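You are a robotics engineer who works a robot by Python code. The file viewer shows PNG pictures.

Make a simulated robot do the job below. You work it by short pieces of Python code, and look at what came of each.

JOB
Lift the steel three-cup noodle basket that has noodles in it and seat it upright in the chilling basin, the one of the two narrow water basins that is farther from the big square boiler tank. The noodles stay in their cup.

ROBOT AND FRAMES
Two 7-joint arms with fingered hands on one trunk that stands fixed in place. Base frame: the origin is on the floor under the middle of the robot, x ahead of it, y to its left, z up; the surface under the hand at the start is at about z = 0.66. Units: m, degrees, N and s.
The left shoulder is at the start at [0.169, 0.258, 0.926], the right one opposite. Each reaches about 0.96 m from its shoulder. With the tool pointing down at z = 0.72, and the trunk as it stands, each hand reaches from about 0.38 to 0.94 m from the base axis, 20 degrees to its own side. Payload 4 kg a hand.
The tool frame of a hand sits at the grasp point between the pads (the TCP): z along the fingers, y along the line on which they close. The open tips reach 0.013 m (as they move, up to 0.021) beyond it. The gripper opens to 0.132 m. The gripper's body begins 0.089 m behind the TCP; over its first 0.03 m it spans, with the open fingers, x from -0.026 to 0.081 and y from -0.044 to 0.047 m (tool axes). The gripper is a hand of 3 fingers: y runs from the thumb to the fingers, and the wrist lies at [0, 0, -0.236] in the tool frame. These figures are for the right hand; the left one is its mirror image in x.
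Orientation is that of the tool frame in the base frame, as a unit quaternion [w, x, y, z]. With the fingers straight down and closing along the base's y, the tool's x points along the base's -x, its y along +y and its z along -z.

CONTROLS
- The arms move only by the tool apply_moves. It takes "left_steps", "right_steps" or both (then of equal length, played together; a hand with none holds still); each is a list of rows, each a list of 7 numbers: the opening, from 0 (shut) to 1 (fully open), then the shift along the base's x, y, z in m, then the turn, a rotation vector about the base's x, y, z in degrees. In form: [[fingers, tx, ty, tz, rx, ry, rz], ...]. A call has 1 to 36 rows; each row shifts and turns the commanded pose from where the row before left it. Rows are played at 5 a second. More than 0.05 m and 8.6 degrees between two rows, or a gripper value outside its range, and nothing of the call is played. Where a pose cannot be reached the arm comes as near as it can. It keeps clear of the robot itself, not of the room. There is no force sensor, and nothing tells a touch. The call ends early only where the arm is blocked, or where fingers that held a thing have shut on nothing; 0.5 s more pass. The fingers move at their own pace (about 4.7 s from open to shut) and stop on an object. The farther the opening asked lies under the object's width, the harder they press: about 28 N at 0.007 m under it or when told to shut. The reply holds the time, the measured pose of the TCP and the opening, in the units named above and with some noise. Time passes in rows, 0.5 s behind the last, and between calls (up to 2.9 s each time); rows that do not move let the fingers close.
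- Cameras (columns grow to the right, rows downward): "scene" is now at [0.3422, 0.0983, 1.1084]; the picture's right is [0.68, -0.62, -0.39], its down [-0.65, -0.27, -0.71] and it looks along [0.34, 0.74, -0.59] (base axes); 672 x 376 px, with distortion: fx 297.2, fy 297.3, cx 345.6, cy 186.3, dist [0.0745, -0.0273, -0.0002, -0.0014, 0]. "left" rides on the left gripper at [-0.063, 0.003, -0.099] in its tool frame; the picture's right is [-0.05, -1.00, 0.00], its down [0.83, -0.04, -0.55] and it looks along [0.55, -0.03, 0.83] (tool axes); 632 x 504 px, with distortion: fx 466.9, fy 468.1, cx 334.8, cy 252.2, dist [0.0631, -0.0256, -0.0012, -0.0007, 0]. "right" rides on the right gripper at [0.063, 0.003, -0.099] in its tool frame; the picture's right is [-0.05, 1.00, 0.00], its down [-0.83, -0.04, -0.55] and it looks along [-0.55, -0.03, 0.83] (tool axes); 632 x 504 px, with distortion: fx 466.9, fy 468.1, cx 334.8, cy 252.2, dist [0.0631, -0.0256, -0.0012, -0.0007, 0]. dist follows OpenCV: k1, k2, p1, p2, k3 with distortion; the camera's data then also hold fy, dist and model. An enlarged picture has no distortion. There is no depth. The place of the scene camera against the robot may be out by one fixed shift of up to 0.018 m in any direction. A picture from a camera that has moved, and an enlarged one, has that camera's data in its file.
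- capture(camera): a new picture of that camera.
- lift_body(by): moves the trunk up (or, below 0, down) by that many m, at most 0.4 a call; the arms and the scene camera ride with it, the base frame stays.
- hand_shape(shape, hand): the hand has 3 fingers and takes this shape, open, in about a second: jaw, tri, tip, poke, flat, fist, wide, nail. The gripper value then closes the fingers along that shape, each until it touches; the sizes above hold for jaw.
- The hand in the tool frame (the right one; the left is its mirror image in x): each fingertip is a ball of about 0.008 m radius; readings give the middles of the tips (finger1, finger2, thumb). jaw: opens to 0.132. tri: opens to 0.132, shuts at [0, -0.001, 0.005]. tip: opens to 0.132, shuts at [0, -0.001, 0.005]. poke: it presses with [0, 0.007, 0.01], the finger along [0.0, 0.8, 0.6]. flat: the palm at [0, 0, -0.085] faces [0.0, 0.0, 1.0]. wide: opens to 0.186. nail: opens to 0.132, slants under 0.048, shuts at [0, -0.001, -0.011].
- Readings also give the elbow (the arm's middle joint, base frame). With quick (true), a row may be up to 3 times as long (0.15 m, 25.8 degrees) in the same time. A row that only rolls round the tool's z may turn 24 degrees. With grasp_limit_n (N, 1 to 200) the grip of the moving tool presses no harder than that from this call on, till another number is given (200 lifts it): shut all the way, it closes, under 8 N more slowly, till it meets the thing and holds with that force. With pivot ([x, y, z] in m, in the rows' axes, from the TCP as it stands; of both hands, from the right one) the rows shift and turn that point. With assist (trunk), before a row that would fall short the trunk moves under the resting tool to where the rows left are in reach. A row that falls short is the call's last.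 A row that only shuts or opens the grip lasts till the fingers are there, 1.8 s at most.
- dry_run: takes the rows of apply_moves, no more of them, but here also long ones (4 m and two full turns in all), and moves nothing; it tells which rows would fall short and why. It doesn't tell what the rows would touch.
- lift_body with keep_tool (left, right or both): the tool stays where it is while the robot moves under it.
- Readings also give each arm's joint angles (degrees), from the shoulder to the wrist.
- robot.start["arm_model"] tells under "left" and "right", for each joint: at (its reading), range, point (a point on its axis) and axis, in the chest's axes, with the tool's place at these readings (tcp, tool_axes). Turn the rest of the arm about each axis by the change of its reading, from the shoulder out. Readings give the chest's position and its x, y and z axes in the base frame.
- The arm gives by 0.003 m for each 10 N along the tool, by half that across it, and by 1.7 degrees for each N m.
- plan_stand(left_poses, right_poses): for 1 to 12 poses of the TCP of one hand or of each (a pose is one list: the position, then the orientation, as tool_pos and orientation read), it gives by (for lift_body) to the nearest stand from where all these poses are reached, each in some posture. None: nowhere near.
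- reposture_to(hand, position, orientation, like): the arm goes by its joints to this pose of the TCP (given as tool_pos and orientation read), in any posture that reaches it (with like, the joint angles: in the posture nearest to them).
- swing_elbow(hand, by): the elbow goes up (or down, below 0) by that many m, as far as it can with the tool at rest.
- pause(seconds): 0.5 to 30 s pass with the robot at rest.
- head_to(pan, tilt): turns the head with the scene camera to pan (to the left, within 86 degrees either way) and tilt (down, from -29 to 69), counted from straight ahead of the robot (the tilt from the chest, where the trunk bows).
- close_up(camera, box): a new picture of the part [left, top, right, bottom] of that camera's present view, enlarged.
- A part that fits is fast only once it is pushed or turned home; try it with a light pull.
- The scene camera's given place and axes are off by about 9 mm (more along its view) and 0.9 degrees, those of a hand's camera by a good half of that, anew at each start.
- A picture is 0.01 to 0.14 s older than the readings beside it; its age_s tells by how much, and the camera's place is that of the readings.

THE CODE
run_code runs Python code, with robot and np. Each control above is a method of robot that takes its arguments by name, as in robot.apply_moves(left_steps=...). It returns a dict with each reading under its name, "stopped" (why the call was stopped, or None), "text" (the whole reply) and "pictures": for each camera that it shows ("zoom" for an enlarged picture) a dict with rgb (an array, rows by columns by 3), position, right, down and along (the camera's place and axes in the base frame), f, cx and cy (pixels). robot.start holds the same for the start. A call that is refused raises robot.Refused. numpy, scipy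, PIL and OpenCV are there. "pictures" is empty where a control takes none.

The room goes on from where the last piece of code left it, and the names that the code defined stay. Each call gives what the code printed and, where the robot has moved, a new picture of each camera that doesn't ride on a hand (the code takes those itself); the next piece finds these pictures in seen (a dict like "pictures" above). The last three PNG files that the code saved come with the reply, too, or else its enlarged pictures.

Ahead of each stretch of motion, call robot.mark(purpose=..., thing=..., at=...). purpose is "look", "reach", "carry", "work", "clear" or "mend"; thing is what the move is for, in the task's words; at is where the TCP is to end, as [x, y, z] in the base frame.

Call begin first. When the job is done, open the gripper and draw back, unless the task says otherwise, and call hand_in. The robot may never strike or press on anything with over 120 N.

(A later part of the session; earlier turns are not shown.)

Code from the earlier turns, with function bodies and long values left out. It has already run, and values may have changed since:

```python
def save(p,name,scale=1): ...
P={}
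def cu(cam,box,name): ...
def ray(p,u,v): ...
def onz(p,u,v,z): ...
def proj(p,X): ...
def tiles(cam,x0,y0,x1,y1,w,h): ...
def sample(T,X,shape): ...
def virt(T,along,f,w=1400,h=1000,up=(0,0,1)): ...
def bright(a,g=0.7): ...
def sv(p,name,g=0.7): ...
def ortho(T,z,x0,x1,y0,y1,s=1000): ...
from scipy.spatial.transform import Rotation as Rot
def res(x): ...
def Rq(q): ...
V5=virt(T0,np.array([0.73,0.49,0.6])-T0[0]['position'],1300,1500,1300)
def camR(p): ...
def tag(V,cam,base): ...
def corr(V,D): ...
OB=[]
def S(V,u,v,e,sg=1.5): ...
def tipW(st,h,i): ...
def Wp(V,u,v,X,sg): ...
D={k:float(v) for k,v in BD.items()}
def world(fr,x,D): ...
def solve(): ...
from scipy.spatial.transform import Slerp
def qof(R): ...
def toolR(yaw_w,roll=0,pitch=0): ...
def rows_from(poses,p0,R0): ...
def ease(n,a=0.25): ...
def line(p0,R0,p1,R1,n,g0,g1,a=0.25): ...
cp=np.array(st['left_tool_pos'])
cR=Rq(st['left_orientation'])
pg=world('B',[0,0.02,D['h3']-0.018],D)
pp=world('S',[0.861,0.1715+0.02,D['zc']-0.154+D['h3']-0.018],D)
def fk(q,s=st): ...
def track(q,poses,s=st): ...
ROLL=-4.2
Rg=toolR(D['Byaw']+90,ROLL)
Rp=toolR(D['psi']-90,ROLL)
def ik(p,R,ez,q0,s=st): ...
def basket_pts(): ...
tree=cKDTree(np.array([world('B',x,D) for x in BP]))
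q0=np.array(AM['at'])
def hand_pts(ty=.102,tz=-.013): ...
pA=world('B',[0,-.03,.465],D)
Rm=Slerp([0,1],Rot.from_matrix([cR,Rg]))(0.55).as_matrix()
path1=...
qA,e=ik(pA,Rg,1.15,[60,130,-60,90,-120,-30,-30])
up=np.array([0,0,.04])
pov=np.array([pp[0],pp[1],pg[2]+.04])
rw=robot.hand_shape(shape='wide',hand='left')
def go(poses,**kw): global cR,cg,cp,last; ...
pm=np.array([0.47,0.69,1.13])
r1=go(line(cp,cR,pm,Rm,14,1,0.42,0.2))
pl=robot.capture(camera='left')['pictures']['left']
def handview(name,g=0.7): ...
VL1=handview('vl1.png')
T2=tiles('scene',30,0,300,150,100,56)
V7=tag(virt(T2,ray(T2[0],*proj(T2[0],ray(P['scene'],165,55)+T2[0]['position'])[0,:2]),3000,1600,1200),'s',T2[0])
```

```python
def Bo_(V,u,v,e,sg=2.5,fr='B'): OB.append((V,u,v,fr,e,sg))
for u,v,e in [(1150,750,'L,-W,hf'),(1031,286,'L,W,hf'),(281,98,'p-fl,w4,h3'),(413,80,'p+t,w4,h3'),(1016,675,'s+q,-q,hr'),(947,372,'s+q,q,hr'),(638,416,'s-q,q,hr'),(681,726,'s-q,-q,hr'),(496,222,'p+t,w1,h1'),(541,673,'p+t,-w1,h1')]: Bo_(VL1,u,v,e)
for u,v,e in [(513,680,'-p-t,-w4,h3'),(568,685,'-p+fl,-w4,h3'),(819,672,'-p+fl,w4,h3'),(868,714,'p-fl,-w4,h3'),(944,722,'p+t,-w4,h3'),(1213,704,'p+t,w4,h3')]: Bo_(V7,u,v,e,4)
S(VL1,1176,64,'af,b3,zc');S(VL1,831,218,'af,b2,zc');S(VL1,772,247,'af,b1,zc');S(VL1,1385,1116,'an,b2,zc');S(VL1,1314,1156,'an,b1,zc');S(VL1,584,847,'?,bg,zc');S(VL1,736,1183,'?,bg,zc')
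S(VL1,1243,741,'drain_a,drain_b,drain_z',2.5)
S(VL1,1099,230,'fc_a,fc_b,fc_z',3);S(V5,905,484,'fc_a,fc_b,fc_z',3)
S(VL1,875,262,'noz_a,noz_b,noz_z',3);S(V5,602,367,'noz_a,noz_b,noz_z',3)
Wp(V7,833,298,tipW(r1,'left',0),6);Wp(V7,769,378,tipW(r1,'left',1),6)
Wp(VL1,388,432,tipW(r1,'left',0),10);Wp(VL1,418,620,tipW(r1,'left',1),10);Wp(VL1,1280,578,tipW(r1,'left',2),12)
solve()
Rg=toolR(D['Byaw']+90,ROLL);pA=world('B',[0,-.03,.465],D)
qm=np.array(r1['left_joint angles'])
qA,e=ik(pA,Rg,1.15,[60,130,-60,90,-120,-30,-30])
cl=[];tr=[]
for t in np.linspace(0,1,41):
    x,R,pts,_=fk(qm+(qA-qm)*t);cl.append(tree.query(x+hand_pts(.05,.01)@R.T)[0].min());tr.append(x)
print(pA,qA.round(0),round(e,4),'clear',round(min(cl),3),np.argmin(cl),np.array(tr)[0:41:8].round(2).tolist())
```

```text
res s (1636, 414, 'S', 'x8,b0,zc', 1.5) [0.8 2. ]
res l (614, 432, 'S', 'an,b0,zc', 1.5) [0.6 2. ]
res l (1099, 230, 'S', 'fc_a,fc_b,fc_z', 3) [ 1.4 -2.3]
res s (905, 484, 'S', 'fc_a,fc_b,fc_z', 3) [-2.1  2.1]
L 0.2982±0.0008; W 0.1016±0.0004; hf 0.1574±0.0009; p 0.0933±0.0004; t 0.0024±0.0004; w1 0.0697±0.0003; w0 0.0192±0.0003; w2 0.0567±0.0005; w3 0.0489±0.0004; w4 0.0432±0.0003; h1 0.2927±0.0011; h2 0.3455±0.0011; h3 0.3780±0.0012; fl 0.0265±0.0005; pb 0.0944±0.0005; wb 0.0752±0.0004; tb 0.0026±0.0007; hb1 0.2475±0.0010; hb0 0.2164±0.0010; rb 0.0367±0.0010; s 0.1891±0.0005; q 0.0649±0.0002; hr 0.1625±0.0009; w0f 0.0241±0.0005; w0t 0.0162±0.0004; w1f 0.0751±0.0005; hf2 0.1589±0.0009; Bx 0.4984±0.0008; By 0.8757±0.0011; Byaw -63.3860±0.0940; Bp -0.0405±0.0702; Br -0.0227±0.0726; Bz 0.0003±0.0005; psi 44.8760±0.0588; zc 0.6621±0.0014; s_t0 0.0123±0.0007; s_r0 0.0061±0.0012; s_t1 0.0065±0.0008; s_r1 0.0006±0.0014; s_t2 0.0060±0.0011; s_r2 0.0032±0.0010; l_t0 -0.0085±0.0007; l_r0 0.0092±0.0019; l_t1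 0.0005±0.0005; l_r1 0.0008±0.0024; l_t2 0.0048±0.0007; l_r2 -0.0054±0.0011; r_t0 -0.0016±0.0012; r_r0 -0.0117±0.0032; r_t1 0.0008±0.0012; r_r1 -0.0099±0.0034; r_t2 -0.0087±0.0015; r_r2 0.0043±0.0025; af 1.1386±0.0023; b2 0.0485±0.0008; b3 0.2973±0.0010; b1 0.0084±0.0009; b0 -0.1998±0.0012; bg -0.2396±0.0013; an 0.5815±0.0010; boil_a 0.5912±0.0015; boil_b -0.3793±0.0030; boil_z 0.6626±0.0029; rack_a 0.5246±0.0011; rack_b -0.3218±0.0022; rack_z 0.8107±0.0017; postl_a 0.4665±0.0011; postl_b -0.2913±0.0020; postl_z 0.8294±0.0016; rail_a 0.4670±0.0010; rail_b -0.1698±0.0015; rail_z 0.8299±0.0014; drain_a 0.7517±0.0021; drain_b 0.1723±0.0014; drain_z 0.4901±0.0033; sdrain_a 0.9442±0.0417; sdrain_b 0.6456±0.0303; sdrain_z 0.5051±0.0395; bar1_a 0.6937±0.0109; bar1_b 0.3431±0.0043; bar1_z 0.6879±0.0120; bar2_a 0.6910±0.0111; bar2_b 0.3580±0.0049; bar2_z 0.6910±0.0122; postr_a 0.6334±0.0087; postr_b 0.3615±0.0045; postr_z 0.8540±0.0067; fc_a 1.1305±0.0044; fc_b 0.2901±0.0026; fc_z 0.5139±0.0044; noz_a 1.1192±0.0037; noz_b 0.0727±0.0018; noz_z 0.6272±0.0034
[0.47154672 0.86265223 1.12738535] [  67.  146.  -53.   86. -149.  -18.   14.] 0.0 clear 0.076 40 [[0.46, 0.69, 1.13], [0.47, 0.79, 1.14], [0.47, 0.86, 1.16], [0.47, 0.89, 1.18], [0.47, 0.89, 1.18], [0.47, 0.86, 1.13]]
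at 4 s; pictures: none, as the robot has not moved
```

```python
pA=world('B',[0,-.025,.465],D)
qA,e=ik(pA,Rg,1.15,[60,130,-60,90,-120,-30,-30]);print(qA)
pg=world('B',[0,0.02,D['h3']-0.018],D)
robot.mark(purpose='reach',thing='noodle basket',at=[float(x) for x in pg])
r2=robot.reposture_to(hand='left',position=[float(x) for x in pA],orientation=qof(Rg),like=[float(x) for x in qA])
print(r2['text'])
cp,cR=pA,Rg
VL2=handview('vl2.png')
for e in ['p-fl,w4,h3','p-fl,-w4,h3','-p+fl,w4,h3','-p+fl,-w4,h3']: print(e,proj(corr(VL2,D),world('B',eval(e,{},D),D)).round(1))
```

```text
[  66.26146464  145.49115195  -52.96599782   85.32896688 -148.66225432
  -18.32559364   14.38368871]
clock: 7.8
left_tool_pos: [0.4751, 0.8637, 1.1288]
left_orientation: [0.694, -0.188, 0.682, 0.137]
left_grip_width: 0.078
left_shape: wide
left_fingertips: [[-0.0118, 0.0467, 0.0048], [0.0117, 0.0468, 0.0046], [0.0004, -0.0484, 0.0042]]
left_joint angles: [65.2, 147.3, -54.1, 85.2, -144.0, -20.0, 11.7]
left_elbow: [0.0225, 0.4634, 1.1599]
right_tool_pos: [0.4827, 0.0778, 0.9864]
right_orientation: [-0.001, 0.0, 1.0, 0.0]
right_grip_width: 0.1318
right_shape: jaw
right_fingertips: [[0.0124, 0.0741, 0.0052], [-0.0115, 0.074, 0.0051], [-0.0002, -0.0753, 0.005]]
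right_joint angles: [138.5, 6.3, -60.1, 101.7, 117.7, -115.2, 16.8]
right_elbow: [0.4826, -0.2683, 1.0518]
trunk travel left (down, up): [-0.013, 0.449]
chest position: [0.1382, 0.0019, 0.9448]
chest axes: [[0.8708, -0.0011, -0.4917], [0.0, 1.0, -0.0023], [0.4917, 0.002, 0.8708]]
head pan, tilt: [51.8, 20.0]
p-fl,w4,h3 [[1.0559e+03 7.9880e+02 2.0000e-01]]
p-fl,-w4,h3 [[1.2023e+03 1.2466e+03 1.0000e-01]]
-p+fl,w4,h3 [[3.803e+02 7.288e+02 2.000e-01]]
-p+fl,-w4,h3 [[1.8500e+02 1.1698e+03 1.0000e-01]]
at 8 s; pictures: scene, vl2.png
```

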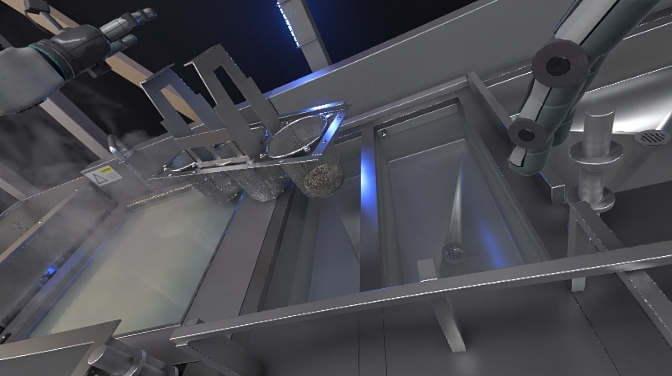

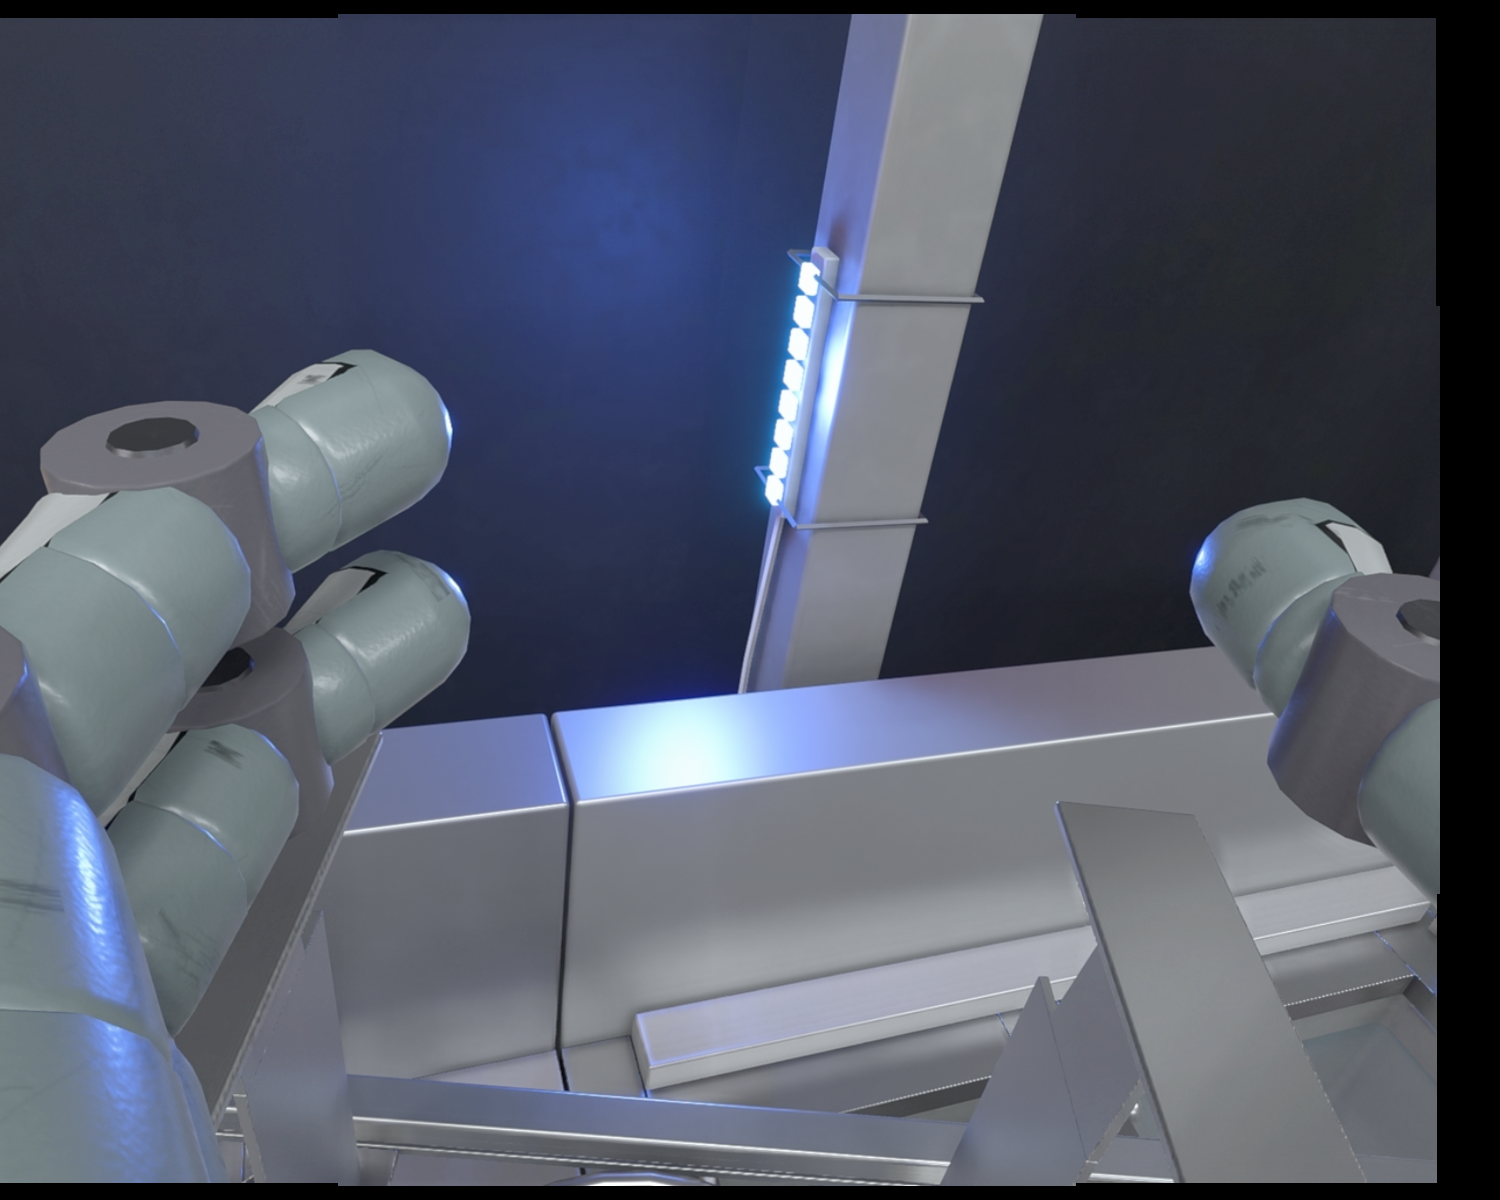

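```python
def sceneview(name,box,target,f,w=1600,h=1100,tw=112,g=0.7):
    T=tiles('scene',*box,tw,int(tw*0.56))
    V=tag(virt(T,np.array(target)-T[0]['position'],f,w,h),'s',T[0]);sv(V,name,g);return V
V8=sceneview('v8.png',(0,0,280,160),world('B',[0,-.1,.40],D),2600)
print(pA)
ac=(D['an']+D['af'])/2;bc=(D['b2']+D['b3'])/2;print(ac,bc)
Rp=toolR(D['psi']-90,ROLL);pp=world('S',[ac,bc+0.02,D['zc']-0.154+D['h3']-0.018],D);pov=np.array([pp[0],pp[1],pg[2]+.04])
print(robot.dry_run(left_steps=rows_from(line(cp,Rg,pg,Rg,6,.42,.42)+[(.8,pg+up,Rg)]+line(pg+up,Rg,pov,Rp,16,.8,.8)+line(pov,Rp,pp,Rp,8,.8,.8),cp,cR))['text'])
```

```text
[0.47601694 0.86489212 1.12738337]
0.860073598310306 0.1728975202872173
every row is in reach
left fingertips at the last pose, as now bent (base frame): [[0.783, 0.5, 0.877], [0.782, 0.499, 0.853], [0.714, 0.433, 0.871]]
at 8 s; pictures: scene, v8.png
```

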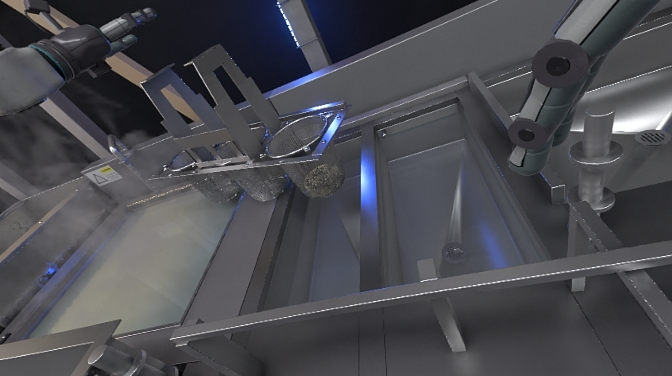

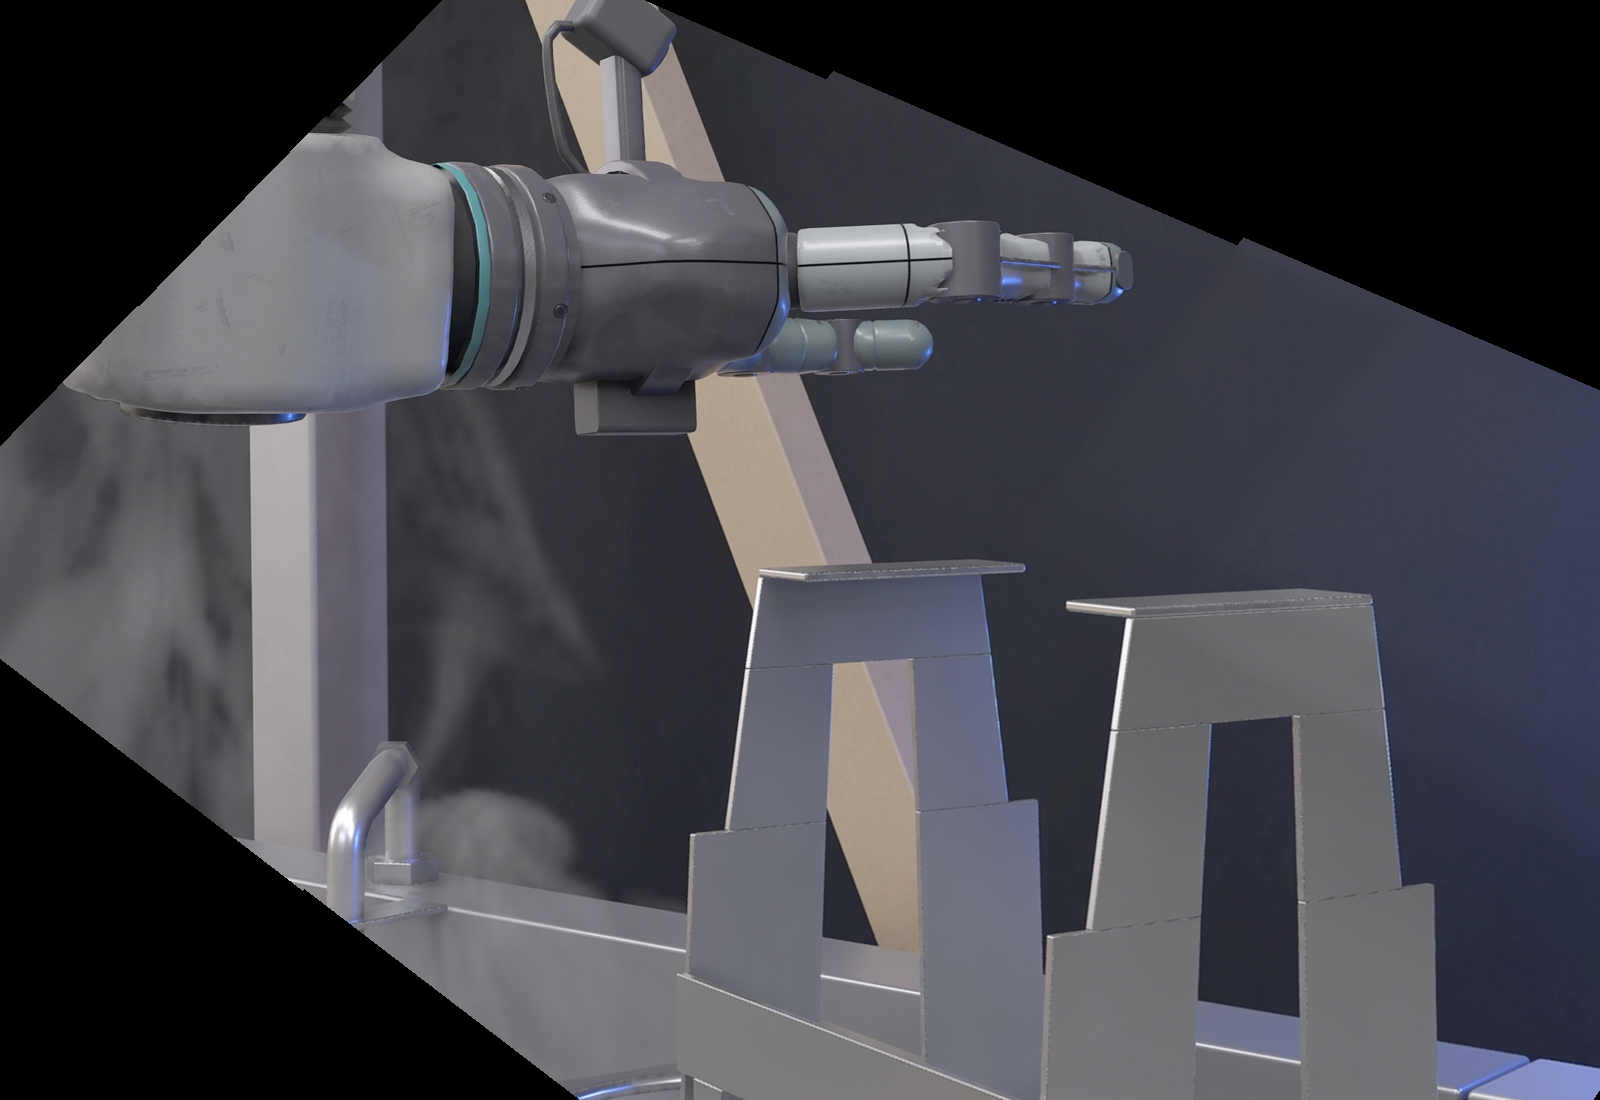

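```python
def in_tool(V,r,u,v,x):
    c=corr(V,D);R=Rq(r['left_orientation']);p=np.array(r['left_tool_pos'])
    o=R.T@(c['position']-p);d=R.T@ray(c,u,v);return (o+d*(x-o[0])/d[0]).round(4)
print(in_tool(VL2,r2,152,434,-.0215),in_tool(VL2,r2,41,450,-.021),in_tool(VL2,r2,1435,620,-.0105),in_tool(VL2,r2,22,665,-.022))
def in_tool_y(V,r,u,v,y):
    c=corr(V,D);R=Rq(r['left_orientation']);p=np.array(r['left_tool_pos'])
    o=R.T@(c['position']-p);d=R.T@ray(c,u,v);return (o+d*(y-o[1])/d[1]).round(4)
for u,v,y in [(1110,272,-.0484),(1050,234,-.053),(1050,303,-.053),(970,222,-.05),(970,302,-.05),(800,268,-.035),(908,344,.0468),(835,373,.053)]: print(u,v,in_tool_y(V8,r2,u,v,y))
for u,v,e in [(1058,801,'p-fl,w4,h3'),(1194,815,'p+t,w4,h3'),(381,732,'-p+fl,w4,h3'),(1042,977,'p,w1,h1'),(322,910,'-p,w1,h1')]: Bo_(VL2,u,v,e)
S(VL2,1416,974,'af,b3,zc')
S(VL2,559,1050,'aw,bw,zc');S(VL2,574,803,'aw,bw,zw',3)
solve()
```

```text
[-0.0215  0.0514 -0.0211] [-0.021   0.0581 -0.0236] [-0.0105 -0.0479 -0.0195] [-0.022   0.0451 -0.049 ]
1110 272 [ 0.0002 -0.0484  0.0119]
1050 234 [-0.0092 -0.053  -0.0127]
1050 303 [ 0.01   -0.053  -0.0136]
970 222 [-0.012  -0.05   -0.0378]
970 302 [ 0.0099 -0.05   -0.0388]
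800 268 [ 0.0001 -0.035  -0.084 ]
908 344 [0.0121 0.0468 0.0068]
835 373 [ 0.0209  0.053  -0.0169]
res l (614, 432, 'S', 'an,b0,zc', 1.5) [0.7 2. ]
res l (1099, 230, 'S', 'fc_a,fc_b,fc_z', 3) [ 1.4 -2.3]
res s (905, 484, 'S', 'fc_a,fc_b,fc_z', 3) [-2.1  2.1]
L 0.2979±0.0006; W 0.1015±0.0004; hf 0.1572±0.0008; p 0.0933±0.0003; t 0.0023±0.0003; w1 0.0696±0.0003; w0 0.0192±0.0003; w2 0.0567±0.0005; w3 0.0489±0.0004; w4 0.0433±0.0003; h1 0.2924±0.0009; h2 0.3452±0.0009; h3 0.3776±0.0010; fl 0.0265±0.0004; pb 0.0943±0.0005; wb 0.0752±0.0004; tb 0.0026±0.0007; hb1 0.2473±0.0009; hb0 0.2161±0.0009; rb 0.0367±0.0009; s 0.1889±0.0004; q 0.0648±0.0002; hr 0.1623±0.0008; w0f 0.0241±0.0005; w0t 0.0162±0.0004; w1f 0.0751±0.0005; hf2 0.1587±0.0008; Bx 0.4984±0.0007; By 0.8751±0.0008; Byaw -63.3638±0.0886; Bp -0.0623±0.0645; Br -0.0149±0.0704; Bz 0.0003±0.0005; psi 44.9104±0.0533; zc 0.6625±0.0011; s_t0 0.0124±0.0006; s_r0 0.0061±0.0011; s_t1 0.0063±0.0008; s_r1 0.0005±0.0013; s_t2 0.0061±0.0010; s_r2 0.0026±0.0009; l_t0 -0.0088±0.0006; l_r0 0.0084±0.0015; l_t1 0.0002±0.0005; l_r1 0.0024±0.0016; l_t2 0.0049±0.0004; l_r2 -0.0057±0.0010; r_t0 -0.0016±0.0012; r_r0 -0.0125±0.0031; r_t1 0.0007±0.0012; r_r1 -0.0096±0.0033; r_t2 -0.0088±0.0015; r_r2 0.0036±0.0025; af 1.1386±0.0016; b2 0.0492±0.0007; b3 0.2977±0.0009; b1 0.0092±0.0008; b0 -0.1989±0.0011; bg -0.2386±0.0011; an 0.5812±0.0009; boil_a 0.5910±0.0013; boil_b -0.3779±0.0026; boil_z 0.6633±0.0025; rack_a 0.5246±0.0011; rack_b -0.3207±0.0019; rack_z 0.8110±0.0016; postl_a 0.4665±0.0011; postl_b -0.2903±0.0018; postl_z 0.8297±0.0014; rail_a 0.4670±0.0010; rail_b -0.1690±0.0014; rail_z 0.8302±0.0013; drain_a 0.7510±0.0018; drain_b 0.1730±0.0014; drain_z 0.4915±0.0028; sdrain_a 0.9442±0.0417; sdrain_b 0.6461±0.0303; sdrain_z 0.5056±0.0395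; bar1_a 0.6928±0.0109; bar1_b 0.3432±0.0043; bar1_z 0.6893±0.0120; bar2_a 0.6901±0.0110; bar2_b 0.3581±0.0048; bar2_z 0.6922±0.0121; postr_a 0.6326±0.0086; postr_b 0.3615±0.0045; postr_z 0.8549±0.0067; fc_a 1.1289±0.0039; fc_b 0.2906±0.0025; fc_z 0.5154±0.0041; noz_a 1.1181±0.0032; noz_b 0.0735±0.0018; noz_z 0.6281±0.0033; aw 1.2073±0.0016; bw -0.2388±0.0013; zw 0.8405±0.0021
at 8 s; pictures: none, as the robot has not moved
```

```python
Rg=toolR(D['Byaw']+90,ROLL)
zt=D['h3']-0.025
wp=[(.42,-.026,.458),(.42,-.028,.442),(.42,-.03,.42),(.42,-.03,.398),(.42,-.03,.378),(.42,-.028,.363),(.42,-.024,.354),(.45,-.018,zt-.002),(.49,-.011,zt-.002),(.53,-.004,zt-.001),(.57,.002,zt),(.61,.008,zt),(.65,.013,zt),(.69,.016,zt),(.73,.018,zt)]
poses=[(g,world('B',[0,w,z],D),Rg) for g,w,z in wp]
robot.mark(purpose='reach',thing='noodle basket',at=[float(x) for x in poses[-1][1]])
r3=go(poses)
V9=sceneview('v9.png',(60,20,290,170),world('B',[0,-.02,.34],D),4500)
VL3=handview('vl3.png')
def toB(X): return Rot.from_euler('ZYX',[D['Byaw'],D['Bp'],D['Br']],degrees=True).inv().apply(X-world('B',[0,0,0],D))
print([toB(tipW(r3,'left',i)).round(4) for i in range(3)])
```

```text
stopped None
clock: 11.3
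left_tool_pos: [0.5136, 0.8831, 1.015]
left_orientation: [0.694, -0.189, 0.682, 0.136]
left_grip_width: 0.1317
left_shape: wide
left_fingertips: [[-0.0121, 0.0753, 0.0052], [0.0121, 0.0759, 0.0058], [0.0008, -0.0745, 0.0038]]
left_joint angles: [75.6, 133.4, -60.2, 86.0, -140.4, -13.8, -6.9]
left_elbow: [0.0277, 0.5231, 1.0871]
left joints allow a turn about the tool's z of: [180.0, -200.0]
trunk travel left (down, up): [-0.013, 0.449]
chest position: [0.1386, 0.0023, 0.9443]
chest axes: [[0.8703, -0.0013, -0.4925], [0.0, 1.0, -0.0027], [0.4925, 0.0023, 0.8703]]
head pan, tilt: [51.8, 20.0]
err [-0.0008 -0.0004 -0.0004] [-0.2  -0.05 -0.06]
[array([-0.0759,  0.0224,  0.3586]), array([-0.0747,  0.023 ,  0.3344]), array([0.0744, 0.0209, 0.357 ])]
at 11 s; pictures: scene, v9.png, vl3.png
```

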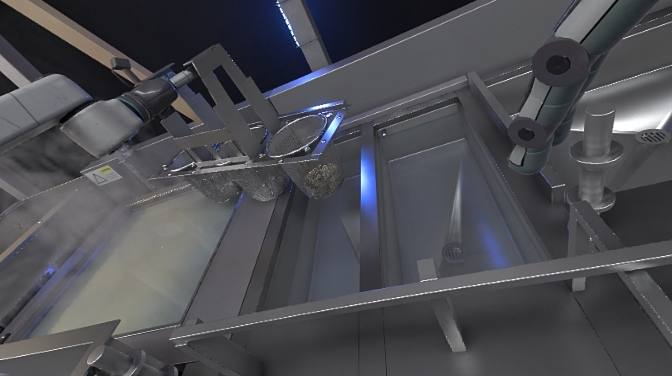

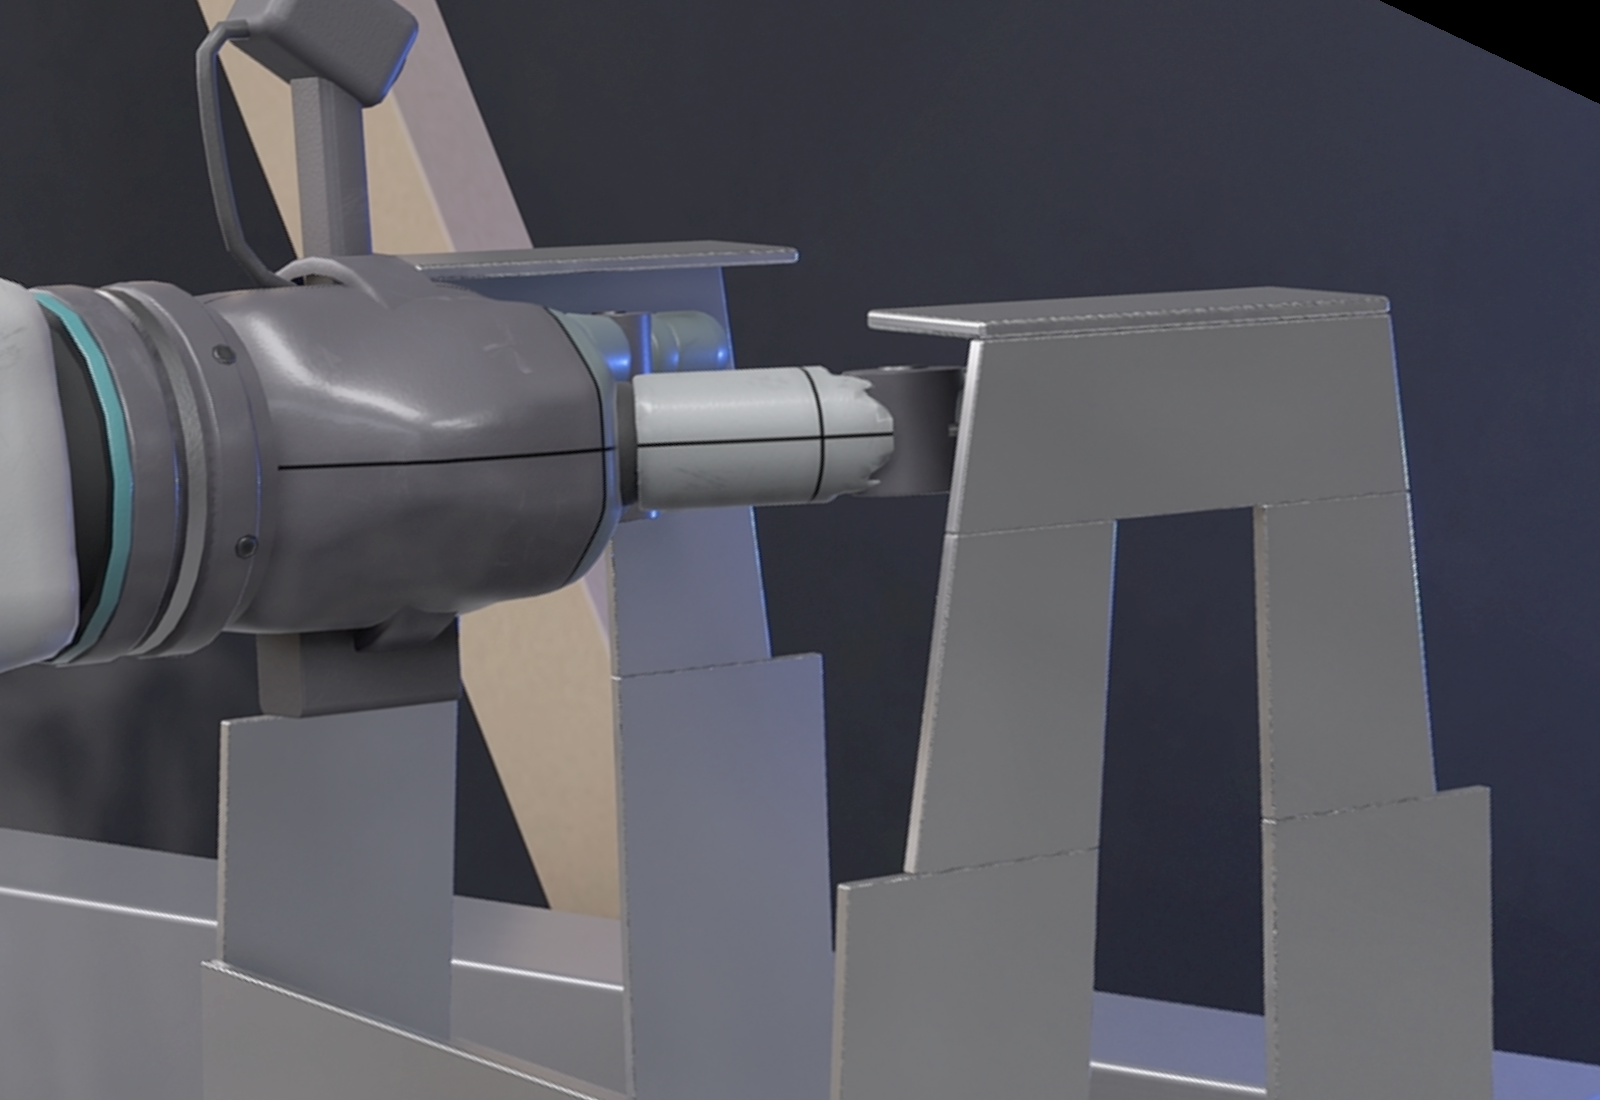

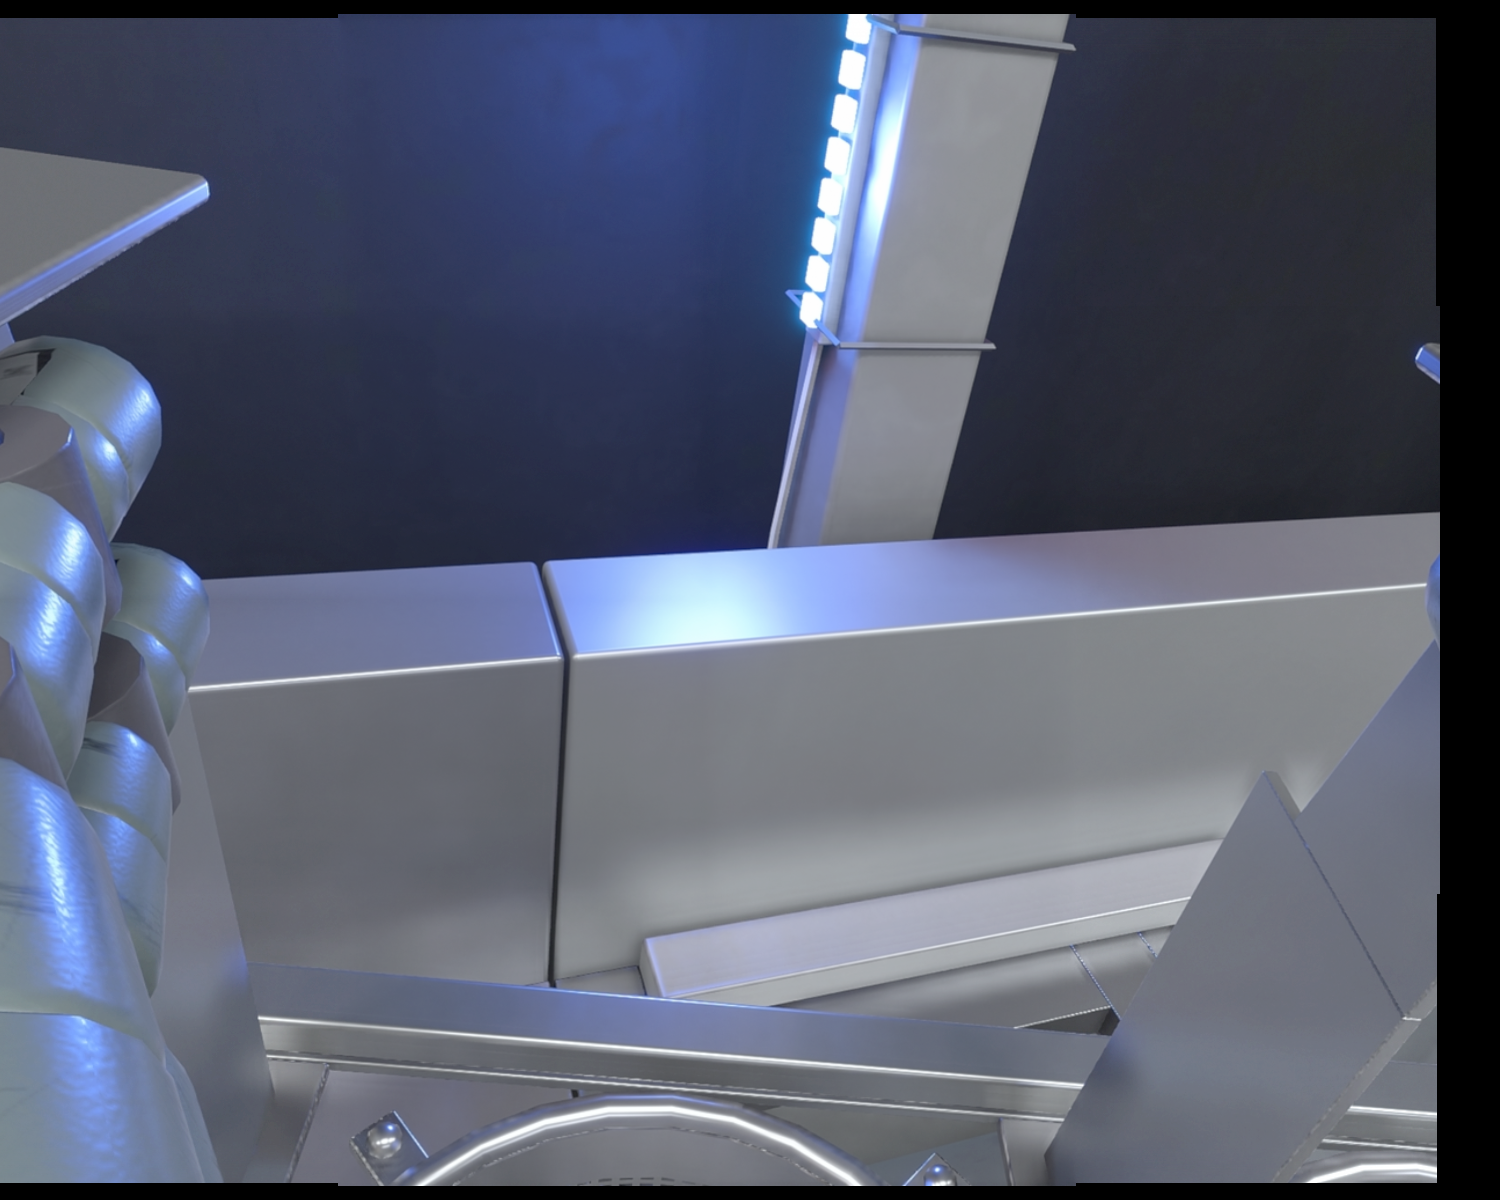

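```python
wp=[(.77,.002),(.80,.004),(.815,.006),(.835,.0075),(.855,.008),(.855,.008),(.855,.010),(.855,.014),(.855,.020),(.855,.028),(.855,.036),(.855,.043),(.855,.048),(.855,.05)]
poses=[(g,world('B',[0,.018,zt+z],D),Rg) for g,z in wp]
robot.mark(purpose='carry',thing='noodle basket',at=[float(x) for x in poses[-1][1]])
r4=go(poses)
V10=sceneview('v10.png',(60,10,390,230),world('B',[0.03,-.02,.22],D),1900,1600,1300)
VL4=handview('vl4.png')
print([toB(tipW(r4,'left',i)).round(4) for i in range(3)])
```

```text
stopped None
clock: 14.8
left_tool_pos: [0.5159, 0.8857, 1.0616]
left_orientation: [0.696, -0.184, 0.68, 0.142]
left_grip_width: 0.159
left_shape: wide
left_fingertips: [[-0.0115, 0.0849, -0.0023], [0.012, 0.0856, -0.0032], [-0.0002, -0.0856, -0.0029]]
left_joint angles: [68.2, 137.4, -55.4, 83.5, -138.9, -16.2, -2.2]
left_elbow: [0.0394, 0.507, 1.118]
left joints allow a turn about the tool's z of: [190.0, -190.0]
trunk travel left (down, up): [-0.013, 0.449]
chest position: [0.1414, 0.0042, 0.9428]
chest axes: [[0.8694, -0.0026, -0.4941], [0.0, 1.0, -0.0054], [0.4941, 0.0047, 0.8694]]
head pan, tilt: [51.8, 20.0]
err [ 0.0016  0.0021 -0.0038] [ 0.74 -0.16  0.04]
[array([-0.0866,  0.0179,  0.405 ]), array([-0.0859,  0.0172,  0.3815]), array([0.0842, 0.0174, 0.4043])]
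at 15 s; pictures: scene, v10.png, vl4.png
```

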